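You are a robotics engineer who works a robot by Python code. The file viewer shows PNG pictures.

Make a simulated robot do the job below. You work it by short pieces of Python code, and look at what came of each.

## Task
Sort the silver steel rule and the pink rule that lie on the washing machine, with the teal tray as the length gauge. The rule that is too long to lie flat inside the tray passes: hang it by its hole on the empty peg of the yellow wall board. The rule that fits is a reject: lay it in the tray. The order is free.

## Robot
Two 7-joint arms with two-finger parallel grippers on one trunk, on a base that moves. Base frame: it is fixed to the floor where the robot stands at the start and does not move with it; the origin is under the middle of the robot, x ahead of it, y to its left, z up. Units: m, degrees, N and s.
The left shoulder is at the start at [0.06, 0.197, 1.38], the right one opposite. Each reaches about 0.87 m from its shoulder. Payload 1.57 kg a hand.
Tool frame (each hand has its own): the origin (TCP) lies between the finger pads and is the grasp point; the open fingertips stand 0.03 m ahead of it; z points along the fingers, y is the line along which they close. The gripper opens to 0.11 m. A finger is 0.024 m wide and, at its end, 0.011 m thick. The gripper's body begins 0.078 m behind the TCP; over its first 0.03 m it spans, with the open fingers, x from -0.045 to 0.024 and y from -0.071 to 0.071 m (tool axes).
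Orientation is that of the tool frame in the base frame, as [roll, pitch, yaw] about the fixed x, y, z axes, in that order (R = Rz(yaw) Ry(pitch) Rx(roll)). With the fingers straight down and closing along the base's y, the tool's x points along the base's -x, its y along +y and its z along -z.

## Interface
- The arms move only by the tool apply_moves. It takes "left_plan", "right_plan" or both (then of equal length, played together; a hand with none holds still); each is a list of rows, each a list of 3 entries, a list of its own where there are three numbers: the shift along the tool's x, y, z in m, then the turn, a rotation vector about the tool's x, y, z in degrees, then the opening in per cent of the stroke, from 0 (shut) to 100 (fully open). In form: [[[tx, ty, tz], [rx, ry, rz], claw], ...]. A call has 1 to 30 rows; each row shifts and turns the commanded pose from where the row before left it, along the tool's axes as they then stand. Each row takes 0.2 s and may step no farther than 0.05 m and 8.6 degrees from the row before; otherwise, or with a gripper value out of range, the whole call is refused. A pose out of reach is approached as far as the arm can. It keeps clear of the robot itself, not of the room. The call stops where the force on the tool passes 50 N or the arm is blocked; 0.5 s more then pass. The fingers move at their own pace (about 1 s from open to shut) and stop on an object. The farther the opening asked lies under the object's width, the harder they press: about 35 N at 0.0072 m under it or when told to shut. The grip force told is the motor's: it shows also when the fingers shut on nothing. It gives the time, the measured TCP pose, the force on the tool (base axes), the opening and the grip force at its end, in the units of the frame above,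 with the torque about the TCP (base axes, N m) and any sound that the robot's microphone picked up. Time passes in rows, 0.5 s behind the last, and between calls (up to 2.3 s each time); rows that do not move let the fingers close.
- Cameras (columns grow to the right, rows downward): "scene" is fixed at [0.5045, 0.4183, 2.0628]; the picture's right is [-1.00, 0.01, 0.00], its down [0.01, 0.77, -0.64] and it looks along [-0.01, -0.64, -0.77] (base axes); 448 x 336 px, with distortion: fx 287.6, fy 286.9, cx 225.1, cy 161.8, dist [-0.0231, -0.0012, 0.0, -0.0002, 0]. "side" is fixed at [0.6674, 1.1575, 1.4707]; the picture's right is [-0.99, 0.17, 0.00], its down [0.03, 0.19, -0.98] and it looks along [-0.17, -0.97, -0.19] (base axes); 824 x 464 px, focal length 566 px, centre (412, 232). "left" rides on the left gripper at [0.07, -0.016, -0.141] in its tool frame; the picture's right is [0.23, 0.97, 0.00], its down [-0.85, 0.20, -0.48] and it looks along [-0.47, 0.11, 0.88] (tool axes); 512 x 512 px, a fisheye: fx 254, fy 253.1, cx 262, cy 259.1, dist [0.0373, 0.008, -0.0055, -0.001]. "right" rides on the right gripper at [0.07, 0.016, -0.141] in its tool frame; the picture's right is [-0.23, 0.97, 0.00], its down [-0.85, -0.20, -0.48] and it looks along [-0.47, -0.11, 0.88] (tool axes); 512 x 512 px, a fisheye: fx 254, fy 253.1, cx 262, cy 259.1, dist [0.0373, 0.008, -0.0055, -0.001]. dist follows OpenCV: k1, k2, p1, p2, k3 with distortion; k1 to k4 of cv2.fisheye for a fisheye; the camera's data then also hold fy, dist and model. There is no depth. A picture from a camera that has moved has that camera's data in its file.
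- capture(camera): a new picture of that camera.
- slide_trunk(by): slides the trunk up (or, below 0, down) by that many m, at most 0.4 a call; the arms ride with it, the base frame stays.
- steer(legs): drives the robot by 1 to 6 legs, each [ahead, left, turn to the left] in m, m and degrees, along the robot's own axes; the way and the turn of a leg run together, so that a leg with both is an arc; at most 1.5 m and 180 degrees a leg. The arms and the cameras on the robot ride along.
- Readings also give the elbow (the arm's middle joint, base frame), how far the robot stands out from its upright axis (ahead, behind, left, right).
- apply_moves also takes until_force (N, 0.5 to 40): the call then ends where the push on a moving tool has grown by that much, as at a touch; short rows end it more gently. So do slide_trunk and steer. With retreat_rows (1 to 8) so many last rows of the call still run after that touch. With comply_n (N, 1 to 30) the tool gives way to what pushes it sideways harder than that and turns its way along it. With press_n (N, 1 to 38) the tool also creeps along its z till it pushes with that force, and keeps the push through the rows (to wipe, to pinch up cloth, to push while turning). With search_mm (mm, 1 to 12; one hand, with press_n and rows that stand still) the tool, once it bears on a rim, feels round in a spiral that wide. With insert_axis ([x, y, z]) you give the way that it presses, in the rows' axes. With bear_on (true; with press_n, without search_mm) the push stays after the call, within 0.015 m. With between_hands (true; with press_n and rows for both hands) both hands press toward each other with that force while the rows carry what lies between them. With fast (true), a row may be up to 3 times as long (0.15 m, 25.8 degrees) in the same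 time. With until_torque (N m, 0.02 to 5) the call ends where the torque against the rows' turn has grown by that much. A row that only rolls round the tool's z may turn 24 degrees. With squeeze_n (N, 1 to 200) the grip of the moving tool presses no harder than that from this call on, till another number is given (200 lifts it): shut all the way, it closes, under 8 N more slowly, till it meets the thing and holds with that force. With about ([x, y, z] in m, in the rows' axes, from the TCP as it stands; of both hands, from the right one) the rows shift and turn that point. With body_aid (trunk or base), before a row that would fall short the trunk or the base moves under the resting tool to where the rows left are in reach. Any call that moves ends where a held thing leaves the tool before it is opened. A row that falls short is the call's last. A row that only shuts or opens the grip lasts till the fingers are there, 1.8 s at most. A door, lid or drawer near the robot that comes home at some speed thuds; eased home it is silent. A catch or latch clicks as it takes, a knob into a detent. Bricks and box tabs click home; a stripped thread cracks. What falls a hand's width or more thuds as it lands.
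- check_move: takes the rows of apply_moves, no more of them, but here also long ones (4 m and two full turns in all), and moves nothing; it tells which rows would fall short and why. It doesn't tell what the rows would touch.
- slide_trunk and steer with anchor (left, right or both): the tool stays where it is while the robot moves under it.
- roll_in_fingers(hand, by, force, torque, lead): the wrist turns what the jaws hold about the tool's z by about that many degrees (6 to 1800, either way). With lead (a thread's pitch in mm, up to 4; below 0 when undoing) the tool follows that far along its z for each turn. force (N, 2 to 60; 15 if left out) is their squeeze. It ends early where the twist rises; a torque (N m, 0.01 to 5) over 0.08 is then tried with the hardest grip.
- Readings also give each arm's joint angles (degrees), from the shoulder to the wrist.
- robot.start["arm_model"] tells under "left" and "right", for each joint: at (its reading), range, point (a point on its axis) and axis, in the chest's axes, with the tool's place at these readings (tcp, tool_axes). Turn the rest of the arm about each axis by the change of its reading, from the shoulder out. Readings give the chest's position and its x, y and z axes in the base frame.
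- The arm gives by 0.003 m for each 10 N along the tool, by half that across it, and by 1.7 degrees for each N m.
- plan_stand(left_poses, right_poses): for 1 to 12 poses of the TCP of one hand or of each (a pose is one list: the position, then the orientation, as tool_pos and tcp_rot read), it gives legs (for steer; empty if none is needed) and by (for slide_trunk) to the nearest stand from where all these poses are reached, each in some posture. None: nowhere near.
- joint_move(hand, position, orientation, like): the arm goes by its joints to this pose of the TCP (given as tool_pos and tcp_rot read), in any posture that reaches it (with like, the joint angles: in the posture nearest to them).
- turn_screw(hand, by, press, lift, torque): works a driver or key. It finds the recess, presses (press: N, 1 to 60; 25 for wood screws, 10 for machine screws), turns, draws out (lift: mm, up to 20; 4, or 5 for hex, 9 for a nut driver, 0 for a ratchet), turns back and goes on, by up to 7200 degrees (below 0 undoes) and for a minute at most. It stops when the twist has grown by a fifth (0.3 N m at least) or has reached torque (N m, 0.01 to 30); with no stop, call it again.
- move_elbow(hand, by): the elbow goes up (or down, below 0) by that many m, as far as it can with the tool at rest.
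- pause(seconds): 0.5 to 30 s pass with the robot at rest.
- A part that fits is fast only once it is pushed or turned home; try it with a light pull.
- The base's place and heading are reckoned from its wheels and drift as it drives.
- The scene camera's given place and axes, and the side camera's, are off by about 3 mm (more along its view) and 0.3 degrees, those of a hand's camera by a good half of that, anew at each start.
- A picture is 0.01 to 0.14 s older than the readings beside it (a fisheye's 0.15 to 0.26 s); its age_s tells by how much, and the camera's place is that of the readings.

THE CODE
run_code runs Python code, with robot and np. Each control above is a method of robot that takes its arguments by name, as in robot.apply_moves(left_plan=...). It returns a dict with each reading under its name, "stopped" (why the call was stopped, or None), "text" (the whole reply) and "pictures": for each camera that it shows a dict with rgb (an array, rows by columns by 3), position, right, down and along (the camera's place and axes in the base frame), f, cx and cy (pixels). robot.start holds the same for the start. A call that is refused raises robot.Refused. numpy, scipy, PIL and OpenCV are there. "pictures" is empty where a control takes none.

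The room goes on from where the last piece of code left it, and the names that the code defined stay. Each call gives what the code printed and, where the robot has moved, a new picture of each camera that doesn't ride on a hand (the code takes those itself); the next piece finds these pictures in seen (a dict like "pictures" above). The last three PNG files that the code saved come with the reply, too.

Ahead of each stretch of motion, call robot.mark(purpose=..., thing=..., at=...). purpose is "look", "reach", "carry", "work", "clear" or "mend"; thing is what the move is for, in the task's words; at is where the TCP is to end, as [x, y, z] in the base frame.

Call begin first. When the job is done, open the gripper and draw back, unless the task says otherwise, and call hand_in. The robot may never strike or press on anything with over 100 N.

Request:
begin()

```text
The code runs in /workdir/runs/start0.
t: 0.0
left_tool_pos: [0.379, 0.0363, 1.5464]
left_tcp_rot: [179.9, -0.1, 180.0]
left_contact_force: [-0.6, 0.1, 1.0]
left_moment: [-0.01, -0.01, -0.02]
left_finger_gap: 0.1099
left_gripper_force: 0.0
left_joint angles: [-24.8, 5.0, 2.2, 72.1, -0.2, 102.9, 26.9]
left_elbow: [0.1152, 0.1686, 1.6872]
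right_tool_pos: [0.3631, -0.3727, 1.5891]
right_tcp_rot: [179.9, -0.1, -179.9]
right_contact_force: [0.5, 0.1, 0.3]
right_moment: [0.03, 0.02, 0.0]
right_finger_gap: 0.1102
right_gripper_force: 0.1
right_joint angles: [30.6, 7.4, 0.6, 60.1, -0.1, 112.5, -30.1]
right_elbow: [0.1272, -0.2353, 1.6857]
trunk travel left (down, up): [-0.875, 0.115]
robot x, y, heading: [-0.0009, -0.0011, 0.0]
stands out: [0.429, 0.29, 0.285, 0.444]
chest position: [0.0023, -0.0008, 1.3788]
chest axes: [[1.0, 0.0, -0.0015], [0.0, 1.0, 0.001], [0.0015, -0.001, 1.0]]
at 0 s; pictures: scene, side
```

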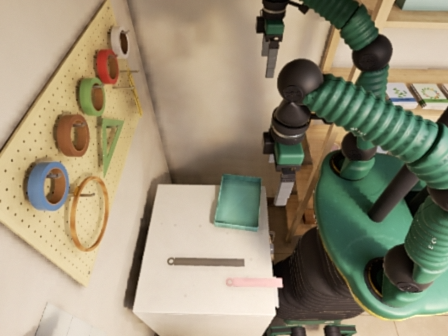

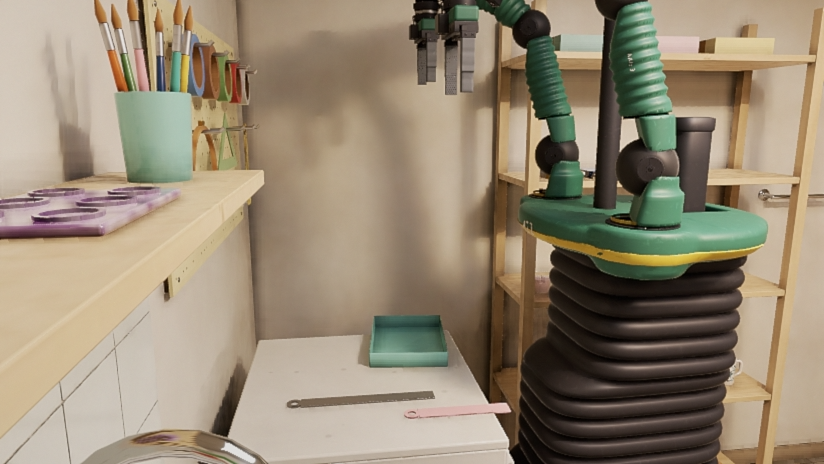

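```python
from PIL import Image
import cv2, json
print(robot.start.keys())
print(robot.start['text'])
print(robot.start['arm_model'])
P={}
for c in ['scene','side','left','right']:
    r=robot.capture(camera=c)
    P[c]=r['pictures'][c]
    print(c,{k:v for k,v in P[c].items() if k!='rgb'})
def save(p,name,scale=2,box=None):
    im=Image.fromarray(p['rgb'] if isinstance(p,dict) else p)
    if box: im=im.crop(box)
    im=im.resize((int(im.width*scale),int(im.height*scale)),Image.BICUBIC)
    im.save(name)
save(P['scene'],'a.png',3);save(P['left'],'b.png',2);save(P['right'],'c.png',2)
```

```text
dict_keys(['stopped', 'text', 't', 'left_tool_pos', 'left_tcp_rot', 'left_contact_force', 'left_moment', 'left_finger_gap', 'left_gripper_force', 'left_joint angles', 'left_elbow', 'right_tool_pos', 'right_tcp_rot', 'right_contact_force', 'right_moment', 'right_finger_gap', 'right_gripper_force', 'right_joint angles', 'right_elbow', 'trunk travel left (down, up)', 'robot x, y, heading', 'stands out', 'chest position', 'chest axes', 'pictures', 'arm_model'])
t: 0.0
left_tool_pos: [0.379, 0.0363, 1.5464]
left_tcp_rot: [179.9, -0.1, 180.0]
left_contact_force: [-0.6, 0.1, 1.0]
left_moment: [-0.01, -0.01, -0.02]
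left_finger_gap: 0.1099
left_gripper_force: 0.0
left_joint angles: [-24.8, 5.0, 2.2, 72.1, -0.2, 102.9, 26.9]
left_elbow: [0.1152, 0.1686, 1.6872]
right_tool_pos: [0.3631, -0.3727, 1.5891]
right_tcp_rot: [179.9, -0.1, -179.9]
right_contact_force: [0.5, 0.1, 0.3]
right_moment: [0.03, 0.02, 0.0]
right_finger_gap: 0.1102
right_gripper_force: 0.1
right_joint angles: [30.6, 7.4, 0.6, 60.1, -0.1, 112.5, -30.1]
right_elbow: [0.1272, -0.2353, 1.6857]
trunk travel left (down, up): [-0.875, 0.115]
robot x, y, heading: [-0.0009, -0.0011, 0.0]
stands out: [0.429, 0.29, 0.285, 0.444]
chest position: [0.0023, -0.0008, 1.3788]
chest axes: [[1.0, 0.0, -0.0015], [0.0, 1.0, 0.001], [0.0015, -0.001, 1.0]]
{'left': {'at': [-24.82, 4.96, 2.17, 72.08, -0.2, 102.94, 26.94], 'range': [[-129.0, 129.0], [-18.0, 155.0], [-147.0, 147.0], [2.0, 147.0], [-164.0, 164.0], [-115.0, 115.0], [-172.0, 172.0]], 'point': [[0.0581, 0.1985, -0.0992], [0.058, 0.1986, 0.0008], [0.0652, 0.1953, 0.0937], [0.1134, 0.1716, 0.3074], [0.1923, 0.1317, 0.3643], [0.375, 0.0388, 0.4119], [0.3751, 0.0388, 0.3419]], 'axis': [[-0.0015, 0.001, 1.0], [0.4197, 0.9076, -0.0003], [-0.077, 0.0352, -0.9964], [0.4537, 0.8911, -0.0035], [-0.8684, 0.4413, -0.2261], [0.453, 0.8915, -0.0001], [-0.0019, 0.0011, 1.0]], 'slides': [False, False, False, False, False, False, False], 'tcp': [0.3755, 0.0386, 0.1689], 'tool_axes': [[-1.0, 0.0, -0.0019], [0.0, 1.0, -0.0011], [0.0019, -0.0011, -1.0]]}, 'right': {'at': [30.61, 7.37, 0.56, 60.13, -0.07, 112.48, -30.08], 'range': [[-129.0, 129.0], [-18.0, 155.0], [-147.0, 147.0], [2.0, 147.0], [-164.0, 164.0], [-115.0, 115.0], [-172.0, 172.0]], 'point': [[0.0581, -0.1959, -0.0987], [0.058, -0.1958, 0.0013], [0.0682, -0.2018, 0.0937], [0.1223, -0.2334, 0.3049], [0.1896, -0.2724, 0.3757], [0.3576, -0.3698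, 0.4565], [0.3578, -0.3698, 0.3865]], 'axis': [[0.0015, -0.001, -1.0], [0.5092, 0.8606, -0.0001], [0.109, -0.0643, 0.992], [0.5009, 0.8655, 0.0011], [0.7988, -0.4628, 0.3843], [0.5013, 0.8653, 0.0], [0.0018, -0.0011, -1.0]], 'slides': [False, False, False, False, False, False, False], 'tcp': [0.3581, -0.37, 0.2135], 'tool_axes': [[-1.0, 0.0001, -0.0018], [0.0001, 1.0, -0.0011], [0.0018, -0.0011, -1.0]]}}
scene {'position': array([0.5045, 0.4183, 2.0628]), 'right': array([-0.9999,  0.0139,  0.    ]), 'down': array([ 0.0107,  0.7724, -0.6351]), 'along': array([-0.0088, -0.635 , -0.7725]), 'f': 287.6, 'cx': 225.1, 'cy': 161.8, 'fy': 286.9, 'dist': array([-0.0231, -0.0012,  0.    , -0.0002,  0.    ]), 'model': 'radial', 'age_s': 0.073}
side {'position': array([0.6674, 1.1575, 1.4707]), 'right': array([-0.9852,  0.1712,  0.    ]), 'down': array([ 0.0332,  0.191 , -0.981 ]), 'along': array([-0.168 , -0.9665, -0.1939]), 'f': 566.3, 'cx': 412.0, 'cy': 232.0, 'age_s': 0.066}
left {'position': array([0.311 , 0.0176, 1.6881]), 'right': array([-2.273e-01,  9.739e-01,  1.000e-04]), 'down': array([0.8563, 0.1998, 0.4764]), 'along': array([ 0.4639,  0.1083, -0.8792]), 'f': 254.0, 'cx': 262.0, 'cy': 259.1, 'fy': 253.1, 'dist': array([ 0.0373,  0.008 , -0.0055, -0.001 ]), 'model': 'fisheye', 'age_s': 0.221}
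right {'position': array([ 0.2927, -0.3572,  1.7324]), 'right': array([0.227 , 0.9739, 0.0019]), 'down': array([ 0.855 , -0.2003,  0.4784]), 'along': array([ 0.4664, -0.107 , -0.8781]), 'f': 254.0, 'cx': 262.0, 'cy': 259.1, 'fy': 253.1, 'dist': array([ 0.0373,  0.008 , -0.0055, -0.001 ]), 'model': 'fisheye', 'age_s': 0.18}
at 0 s; pictures: a.png, b.png, c.png
```

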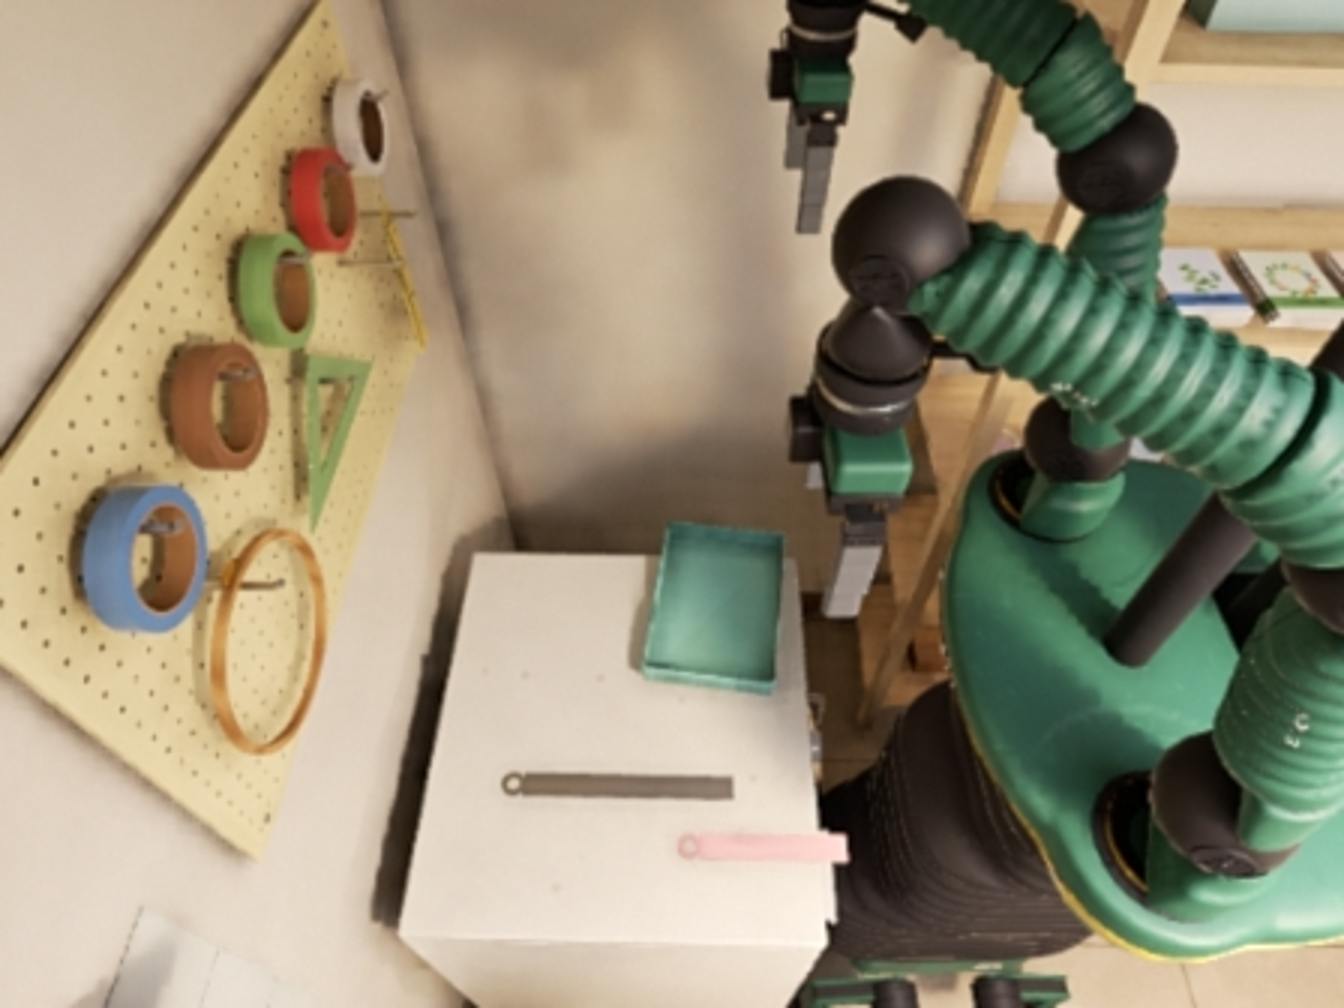

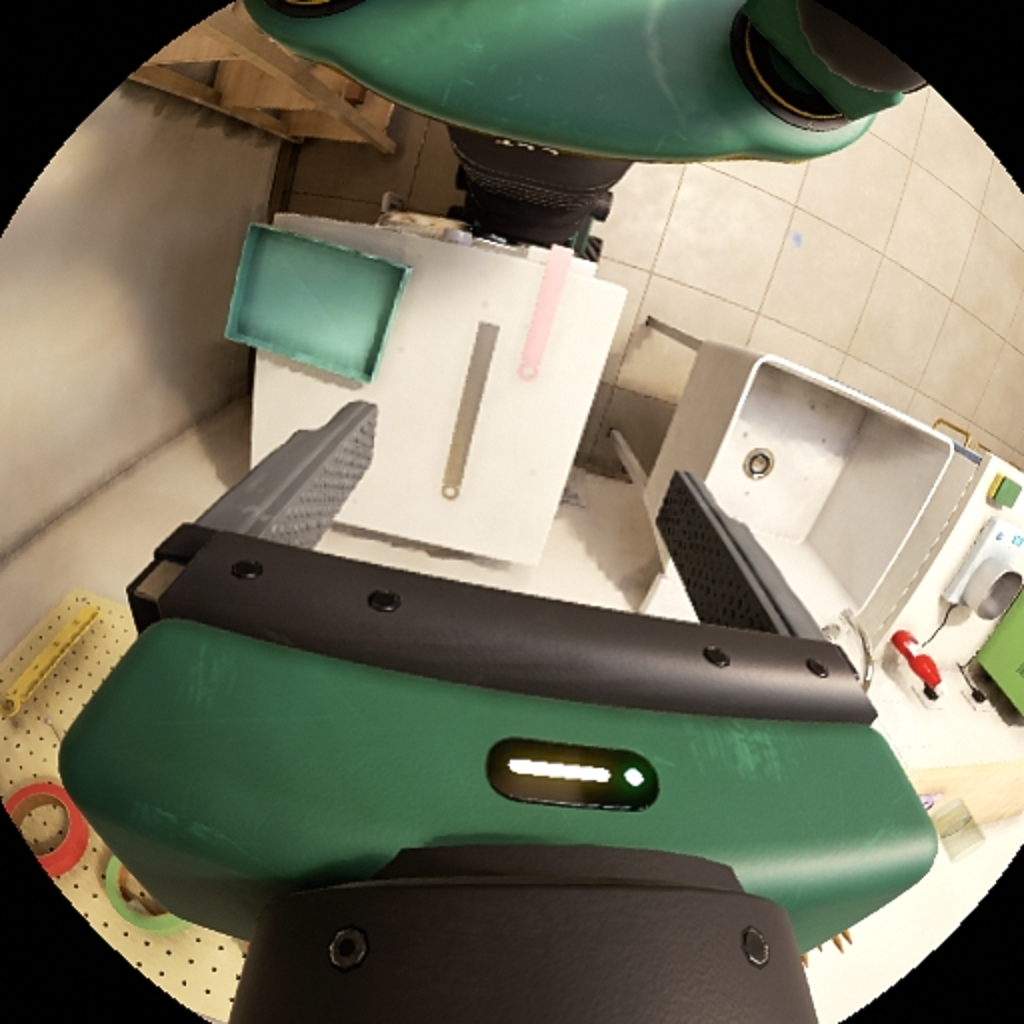

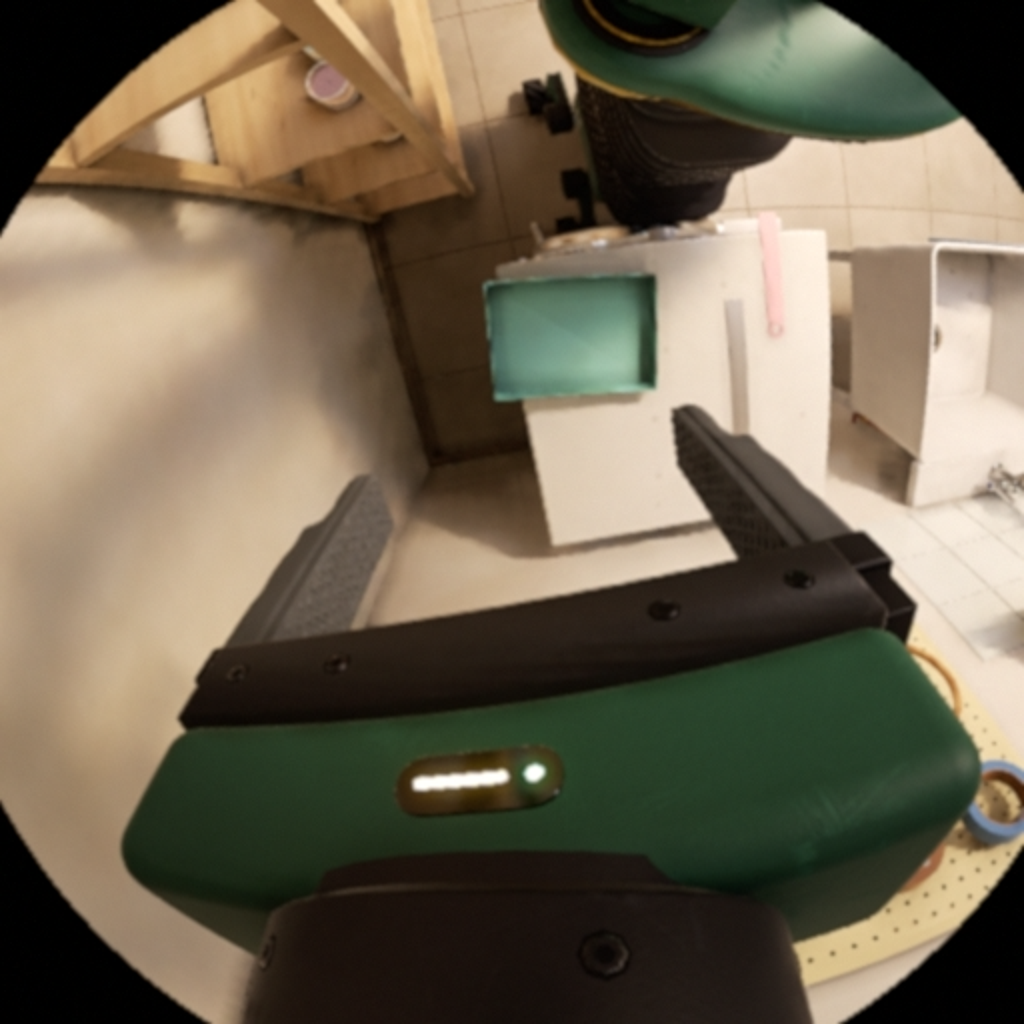

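```python
from scipy.spatial.transform import Rotation as Rot
from scipy.optimize import least_squares
from PIL import ImageDraw
def ray(p,u,v):
    fx=p['f'];fy=p.get('fy',fx)
    K=np.array([[fx,0,p['cx']],[0,fy,p['cy']],[0,0,1.]])
    pt=np.array([[[u,v]]],float)
    m=p.get('model')
    if m=='fisheye':
        xd=(u-p['cx'])/fx; yd=(v-p['cy'])/fy; td=np.hypot(xd,yd); k=p['dist']; t=td
        for i in range(30):
            f=t*(1+k[0]*t**2+k[1]*t**4+k[2]*t**6+k[3]*t**8)-td
            t-=f/(1+3*k[0]*t**2+5*k[1]*t**4+7*k[2]*t**6+9*k[3]*t**8)
        s=np.sin(t)/max(td,1e-9); c=np.array([xd*s,yd*s,np.cos(t)])
    elif m=='radial':
        x,y=cv2.undistortPoints(pt,K,np.array(p['dist'],float))[0,0]; c=np.array([x,y,1])
    else: c=np.array([(u-p['cx'])/fx,(v-p['cy'])/fy,1])
    d=c[0]*np.array(p['right'])+c[1]*np.array(p['down'])+c[2]*np.array(p['along'])
    return np.array(p['position'],float),d/np.linalg.norm(d)
def proj(p,X):
    X=np.array(X,float); d=X-np.array(p['position'])
    x=d@np.array(p['right']);y=d@np.array(p['down']);z=d@np.array(p['along'])
    fx=p['f'];fy=p.get('fy',fx);m=p.get('model')
    if m=='fisheye':
        r=np.hypot(x,y);t=np.arctan2(r,z);k=p['dist'];td=t*(1+k[0]*t**2+k[1]*t**4+k[2]*t**6+k[3]*t**8)
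        a=x/r*td;b=y/r*td
    elif m=='radial':
        a=x/z;b=y/z;k=p['dist'];r2=a*a+b*b;s=1+k[0]*r2+k[1]*r2**2+k[4]*r2**3
        a,b=a*s+2*k[2]*a*b+k[3]*(r2+2*a*a),b*s+k[2]*(r2+2*b*b)+2*k[3]*a*b
    else: a=x/z;b=y/z
    return np.stack([a*fx+p['cx'],b*fy+p['cy']],-1)
def tri(obs):
    A=np.zeros((3,3));b=np.zeros(3)
    for p,u,v in obs:
        o,d=ray(p,u,v);M=np.eye(3)-np.outer(d,d);A+=M;b+=M@o
    X=np.linalg.solve(A,b)
    return X,[np.round(proj(p,X)-[u,v],1) for p,u,v in obs]
def onp(p,u,v,val,ax=2):
    o,d=ray(p,u,v);return o+d*(val-o[ax])/d[ax]
def zoom(p,box,scale,name=None,step=10,pts=None,gamma=1):
    a=p['rgb'] if isinstance(p,dict) else p
    if gamma!=1: a=(255*(a/255.)**gamma).astype(np.uint8)
    im=Image.fromarray(a).crop(box); im=im.resize((im.width*scale,im.height*scale),Image.BICUBIC)
    d=ImageDraw.Draw(im)
    for u in range((box[0]//step+1)*step,box[2],step):
        x=(u-box[0]+.5)*scale; d.line([x,0,x,7],fill=(255,0,0)); d.text((x+2,6),str(u),fill=(255,0,0))
    for v in range((box[1]//step+1)*step,box[3],step):
        y=(v-box[1]+.5)*scale; d.line([0,y,7,y],fill=(255,0,0)); d.text((8,y-5),str(v),fill=(255,0,0))
    if pts is not None:
        for q in pts:
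            q=np.array(q)
            u,v=proj(p,q) if len(q)==3 else q
            x=(u-box[0]+.5)*scale;y=(v-box[1]+.5)*scale
            d.ellipse([x-2,y-2,x+2,y+2],outline=(0,0,255))
    if name: im.save(name)
    return im
def avg(c,n=6):
    ps=[robot.capture(camera=c)['pictures'][c] for i in range(n)]
    p=dict(ps[-1]);p['rgb']=np.round(np.mean([q['rgb'] for q in ps],0)).astype(np.uint8);return p
for c in P: P[c]=avg(c,4)
zoom(P['side'],(220,300,540,464),4,'a.png',20)
zoom(P['side'],(130,0,290,200),6,'b.png',10)
zoom(P['left'],(100,90,330,300),5,'c.png',10)
```

```text
at 0 s; pictures: a.png, b.png, c.png
```

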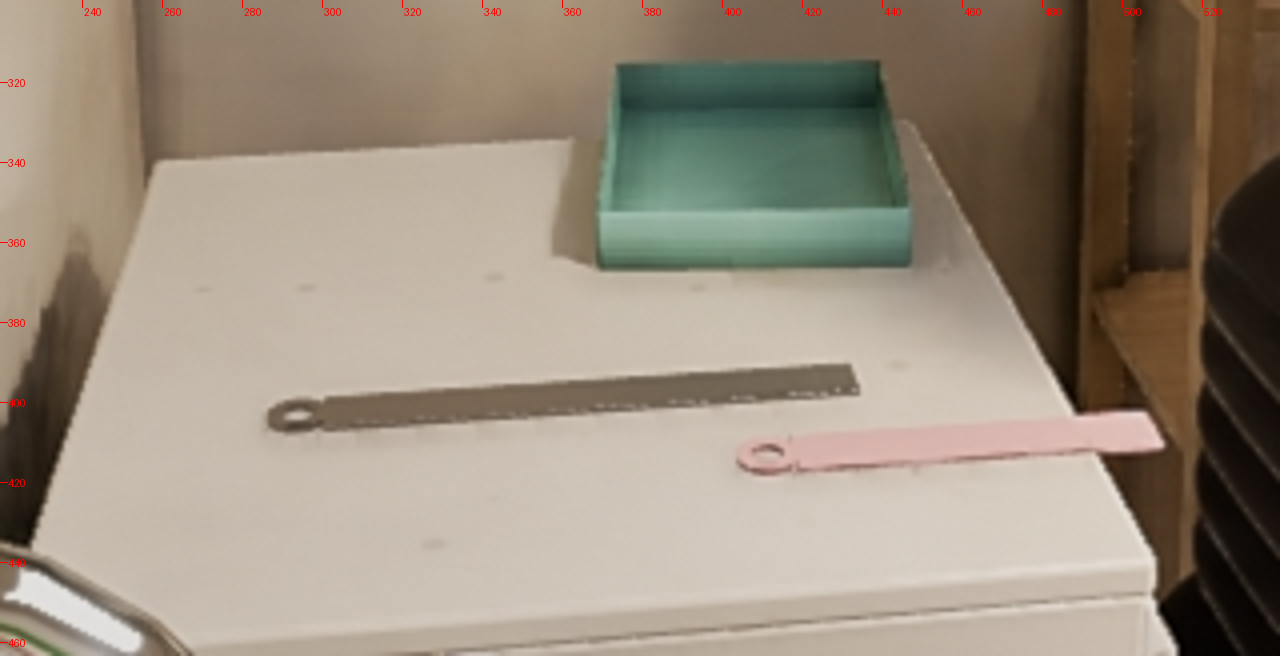

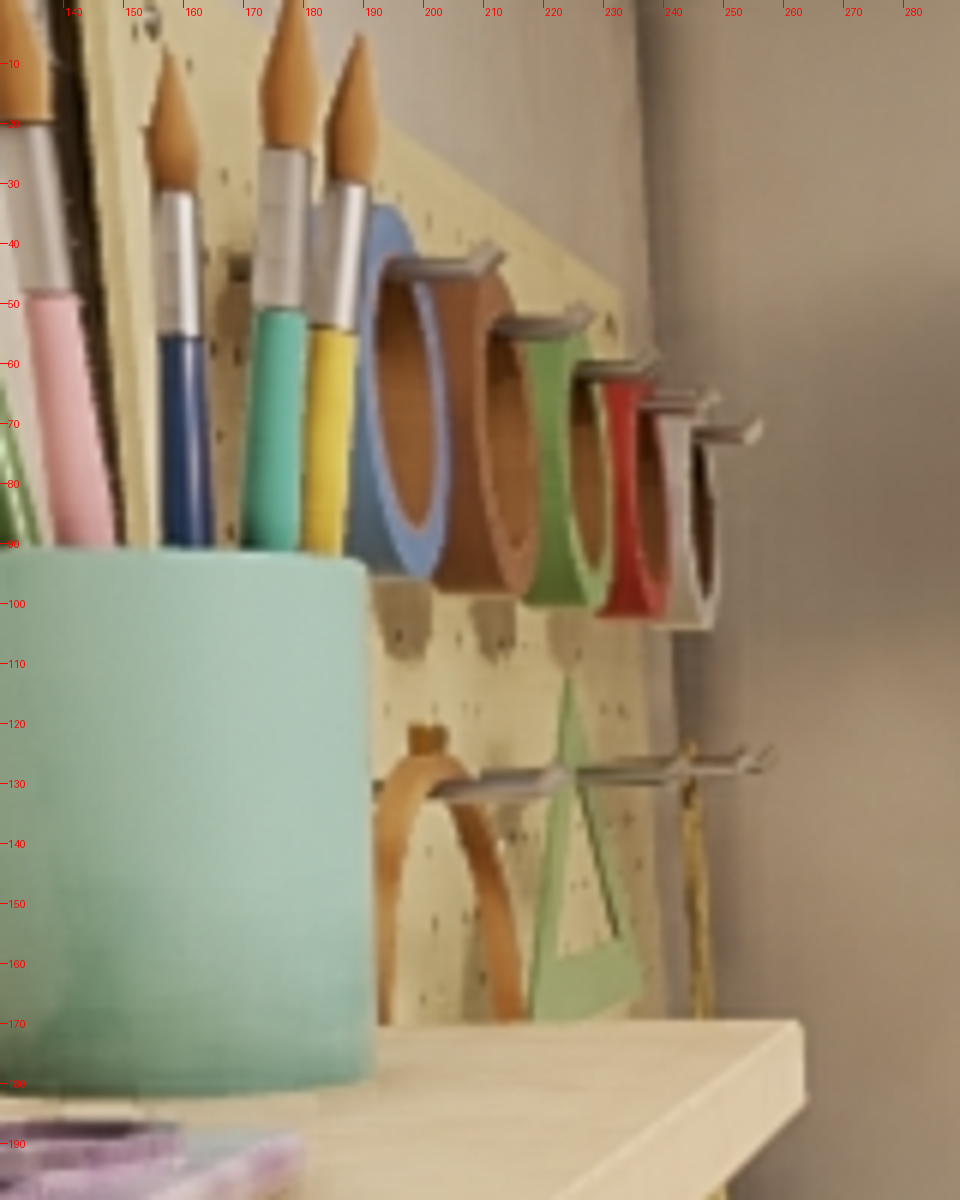

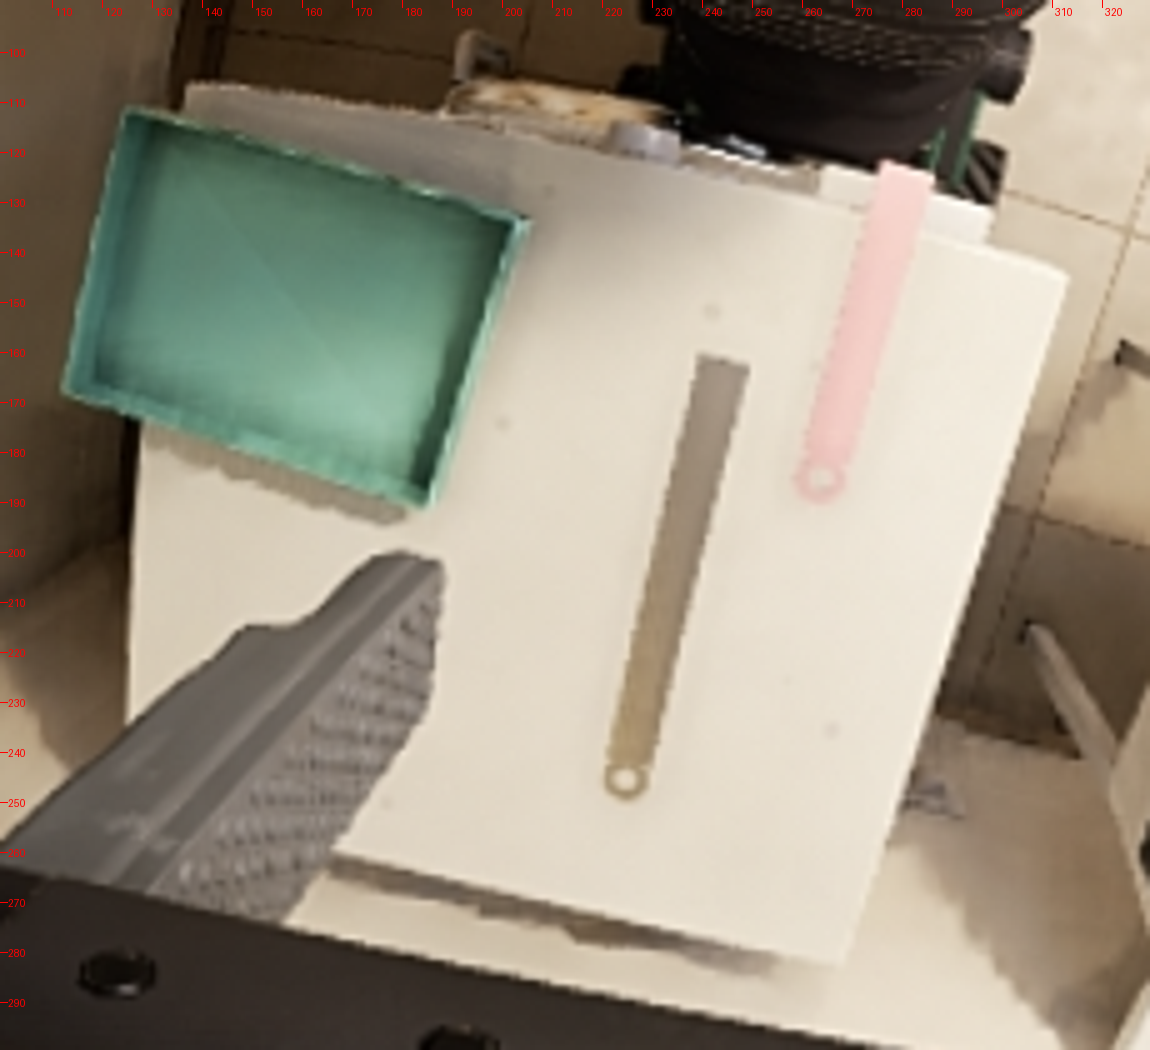

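```python
zoom(P['scene'],(125,165,295,325),7,'a.png',10)
zoom(P['scene'],(60,10,160,200),7,'b.png',10)
zoom(P['right'],(230,90,430,290),6,'c.png',10)
```

```text
at 0 s; pictures: a.png, b.png, c.png
```

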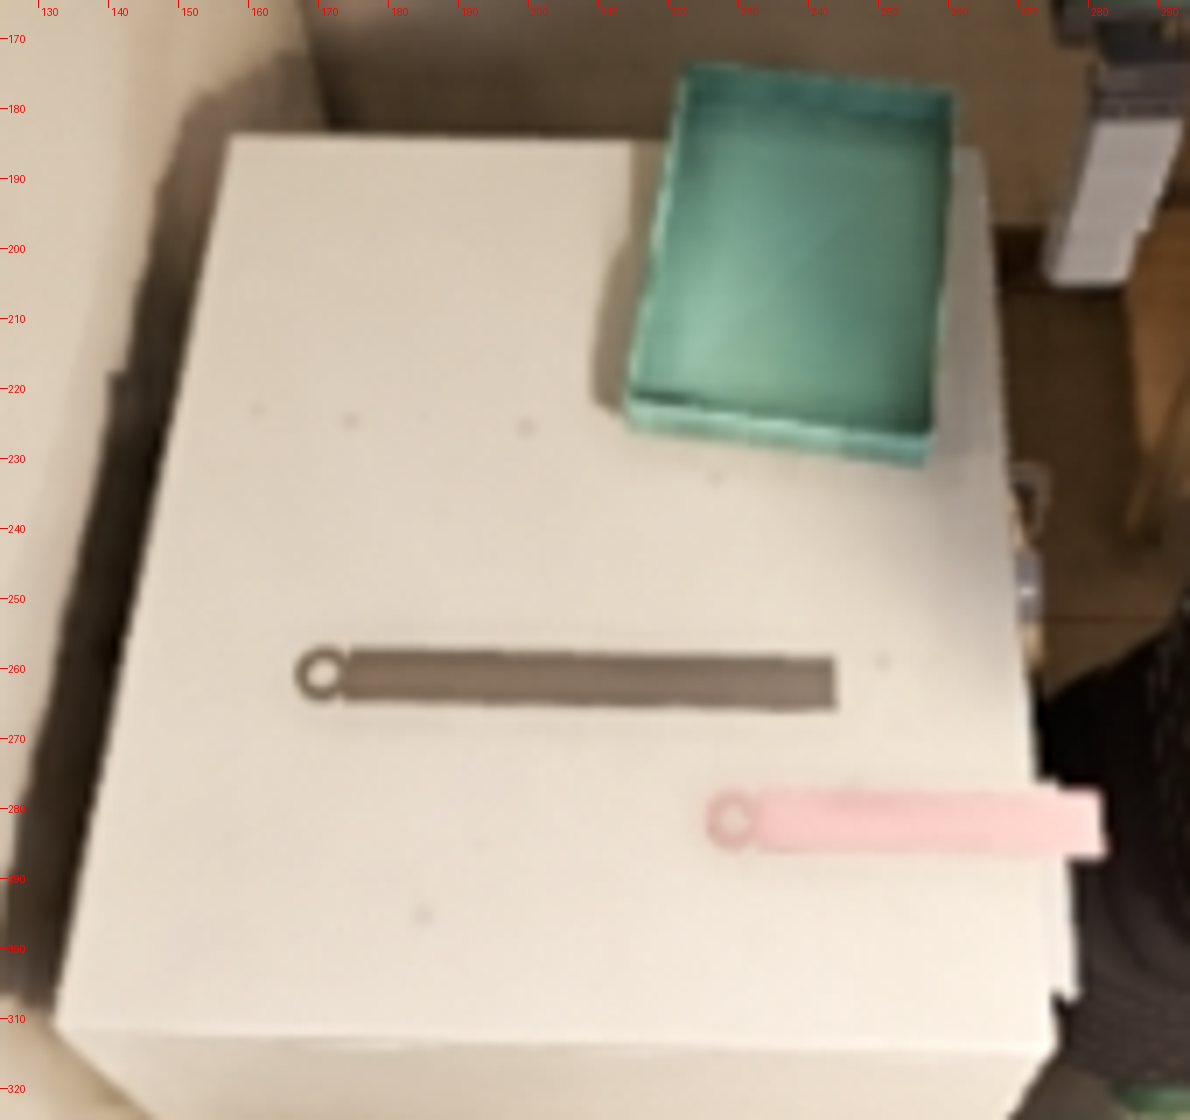

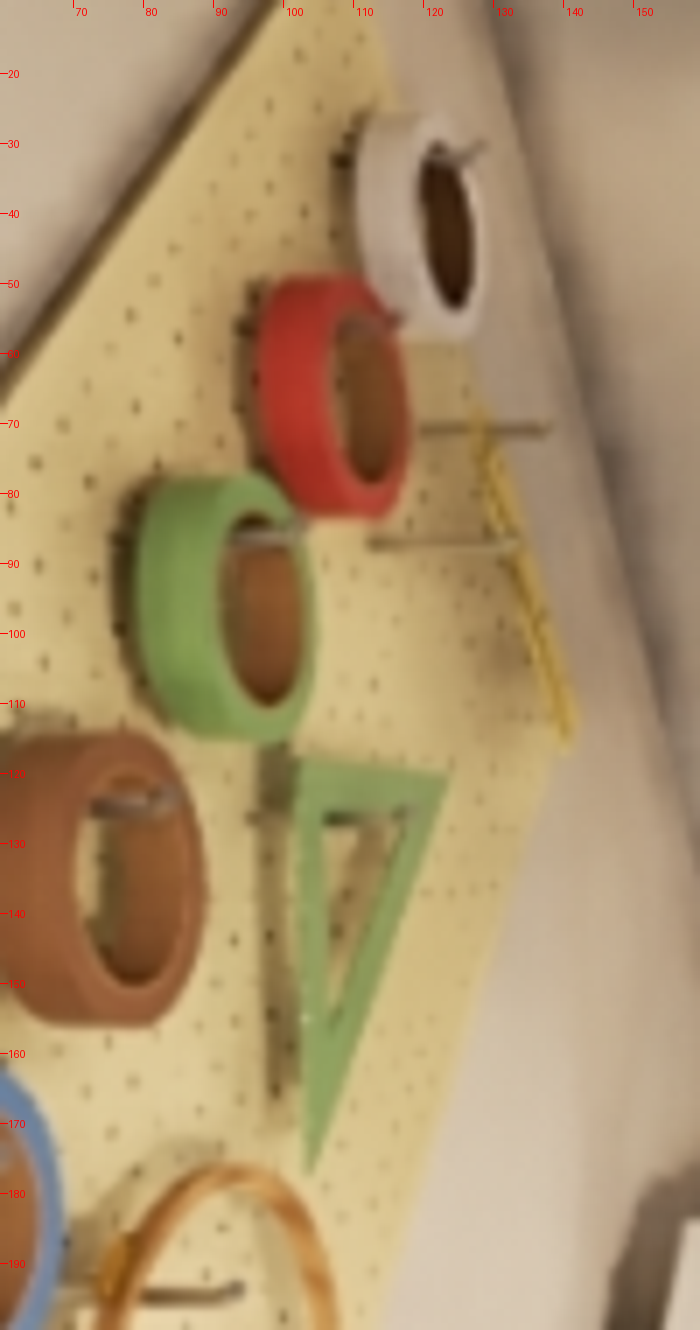

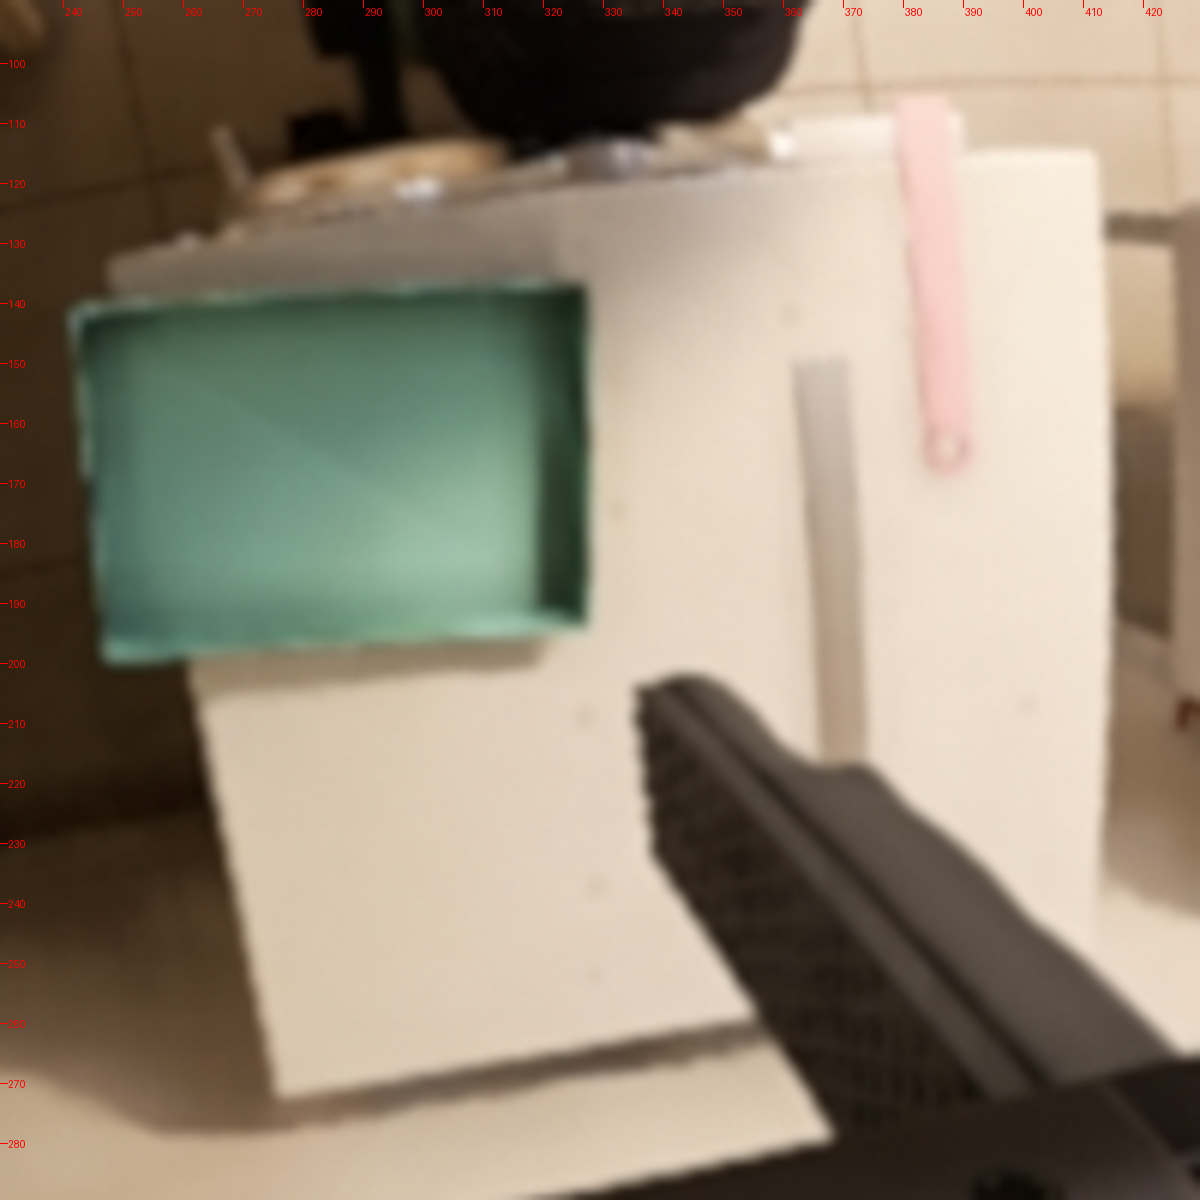

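```python
Z={'scene':((125,165),7),'side':((220,300),4),'left':((100,90),5),'right':((230,90),6)}
def ob(c,x,y):
    (a,b),s=Z[c]; return (P[c],a+x/s-.5,b+y/s-.5)
F={
'steel_hole':dict(scene=(323,674),side=(295,415),left=(626,779)),
'steel_e1':dict(scene=(835,658),side=(851,364),left=(698,353),right=(794,361)),
'steel_e2':dict(scene=(838,711),side=(861,394),left=(751,365),right=(848,357)),
'pink_hole':dict(scene=(733,820),side=(767,454),left=(820,479),right=(947,449)),
'pink_e1':dict(scene=(1101,790),side=(1147,411),left=(881,160),right=(895,97)),
'pink_e2':dict(scene=(1107,858),side=(1166,446),left=(935,172),right=(949,96)),
'w_frontleft':dict(scene=(1058,1050),side=(1156,561),left=(1070,274),right=(1097,150)),
'w_frontright':dict(scene=(982,147),side=(912,121),left=(187,85),right=(108,258)),
'w_backright':dict(scene=(229,135),side=(156,161),right=(278,1099)),
'w_backleft':dict(scene=(54,1025),left=(844,967)),
't_frontright':dict(scene=(957,91),side=(881,60),left=(124,108),right=(69,307)),
't_backright':dict(scene=(682,62),side=(615,64),left=(60,391),right=(103,663)),
't_frontleft':dict(scene=(935,436),side=(911,208),left=(533,217),right=(589,281)),
't_backleft':dict(scene=(624,398),side=(597,212),left=(432,510),right=(589,629)),
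'sp1':dict(scene=(882,661),side=(898,365),left=(712,312),right=(791,313)),
'sp2':dict(scene=(423,914),side=(433,544),left=(831,730),right=(1027,705)),
'sp3':dict(scene=(716,476),side=(699,288),left=(503,424),right=(618,510)),
'sp4':dict(scene=(527,427),side=(494,277),right=(585,717)),
'sp5':dict(scene=(350,421),side=(307,288),right=(597,886)),
}
X={}
for k,v in F.items():
    X[k],e=tri([ob(c,*xy) for c,xy in v.items()]);print(k,X[k].round(4),[list(map(float,q)) for q in e])
```

```text
steel_hole [ 0.7279 -0.0284  0.8553] [[0.3, 0.9], [0.3, -0.2], [-0.9, 0.4]]
steel_e1 [ 0.4151 -0.0326  0.8587] [[0.9, 0.9], [-0.9, -1.0], [0.1, 0.3], [-0.8, 0.4]]
steel_e2 [0.4161 0.0013 0.8584] [[0.7, 1.4], [-0.7, -1.4], [-0.2, 0.4], [-1.0, 0.0]]
pink_hole [0.48   0.0616 0.8588] [[0.7, 0.9], [-0.6, -0.9], [-0.2, 0.4], [-0.6, 0.1]]
pink_e1 [0.2671 0.0513 0.8611] [[0.4, 1.5], [-1.7, -1.7], [0.2, -0.3], [-1.1, -0.2]]
pink_e2 [0.2679 0.0869 0.8587] [[0.5, 1.1], [-1.4, -1.5], [0.5, 0.4], [-1.2, -0.5]]
w_frontleft [0.3075 0.1861 0.8544] [[0.5, 1.4], [-1.2, -1.7], [0.2, 0.1], [-1.0, -0.1]]
w_frontright [ 0.2888 -0.4055  0.8583] [[0.6, 1.2], [-0.3, -0.9], [-0.3, -0.5], [-0.6, 1.4]]
w_backright [ 0.8374 -0.4273  0.8546] [[0.4, 1.0], [0.4, -0.5], [-0.6, 1.1]]
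w_backleft [0.8527 0.1658 0.8564] [[0.8, 0.9], [-0.9, 0.8]]
t_frontright [ 0.3084 -0.4286  0.8983] [[0.7, 0.9], [-0.5, -0.5], [-0.4, -0.2], [-0.4, 1.0]]
t_backright [ 0.5045 -0.4604  0.8953] [[0.8, 0.8], [-0.0, -0.3], [-0.2, 0.8], [-0.6, 0.6]]
t_frontleft [ 0.3486 -0.1536  0.8989] [[0.6, 2.1], [0.2, -0.8], [-2.7, 0.4], [0.1, 0.2]]
t_backleft [ 0.5441 -0.1856  0.8968] [[0.7, 1.7], [0.3, -0.7], [-1.5, 0.5], [-0.4, 0.7]]
sp1 [ 0.3872 -0.0301  0.8572] [[0.8, 1.1], [-0.6, -1.1], [-0.1, 0.2], [-0.8, 0.4]]
sp2 [0.6564 0.1112 0.8544] [[0.5, 1.3], [0.1, -1.3], [-0.2, 0.5], [-0.8, 0.2]]
sp3 [ 0.4861 -0.1514  0.8577] [[0.6, 1.3], [-0.5, -1.2], [-0.3, 0.2], [-0.9, 0.4]]
sp4 [ 0.6102 -0.189   0.8573] [[0.4, 1.1], [0.0, -1.0], [-0.8, 0.7]]
sp5 [ 0.7261 -0.1951  0.856 ] [[0.5, 1.2], [0.1, -0.9], [-0.8, 0.9]]
at 0 s; pictures: none, as the robot has not moved
```

```python
zoom(P['side'],(205,105,275,150),16,'a.png',5)
zoom(P['left'],(0,285,80,445),8,'b.png',10)
zoom(P['side'],(395,0,495,105),10,'c.png',10)
```

```text
at 0 s; pictures: a.png, b.png, c.png
```

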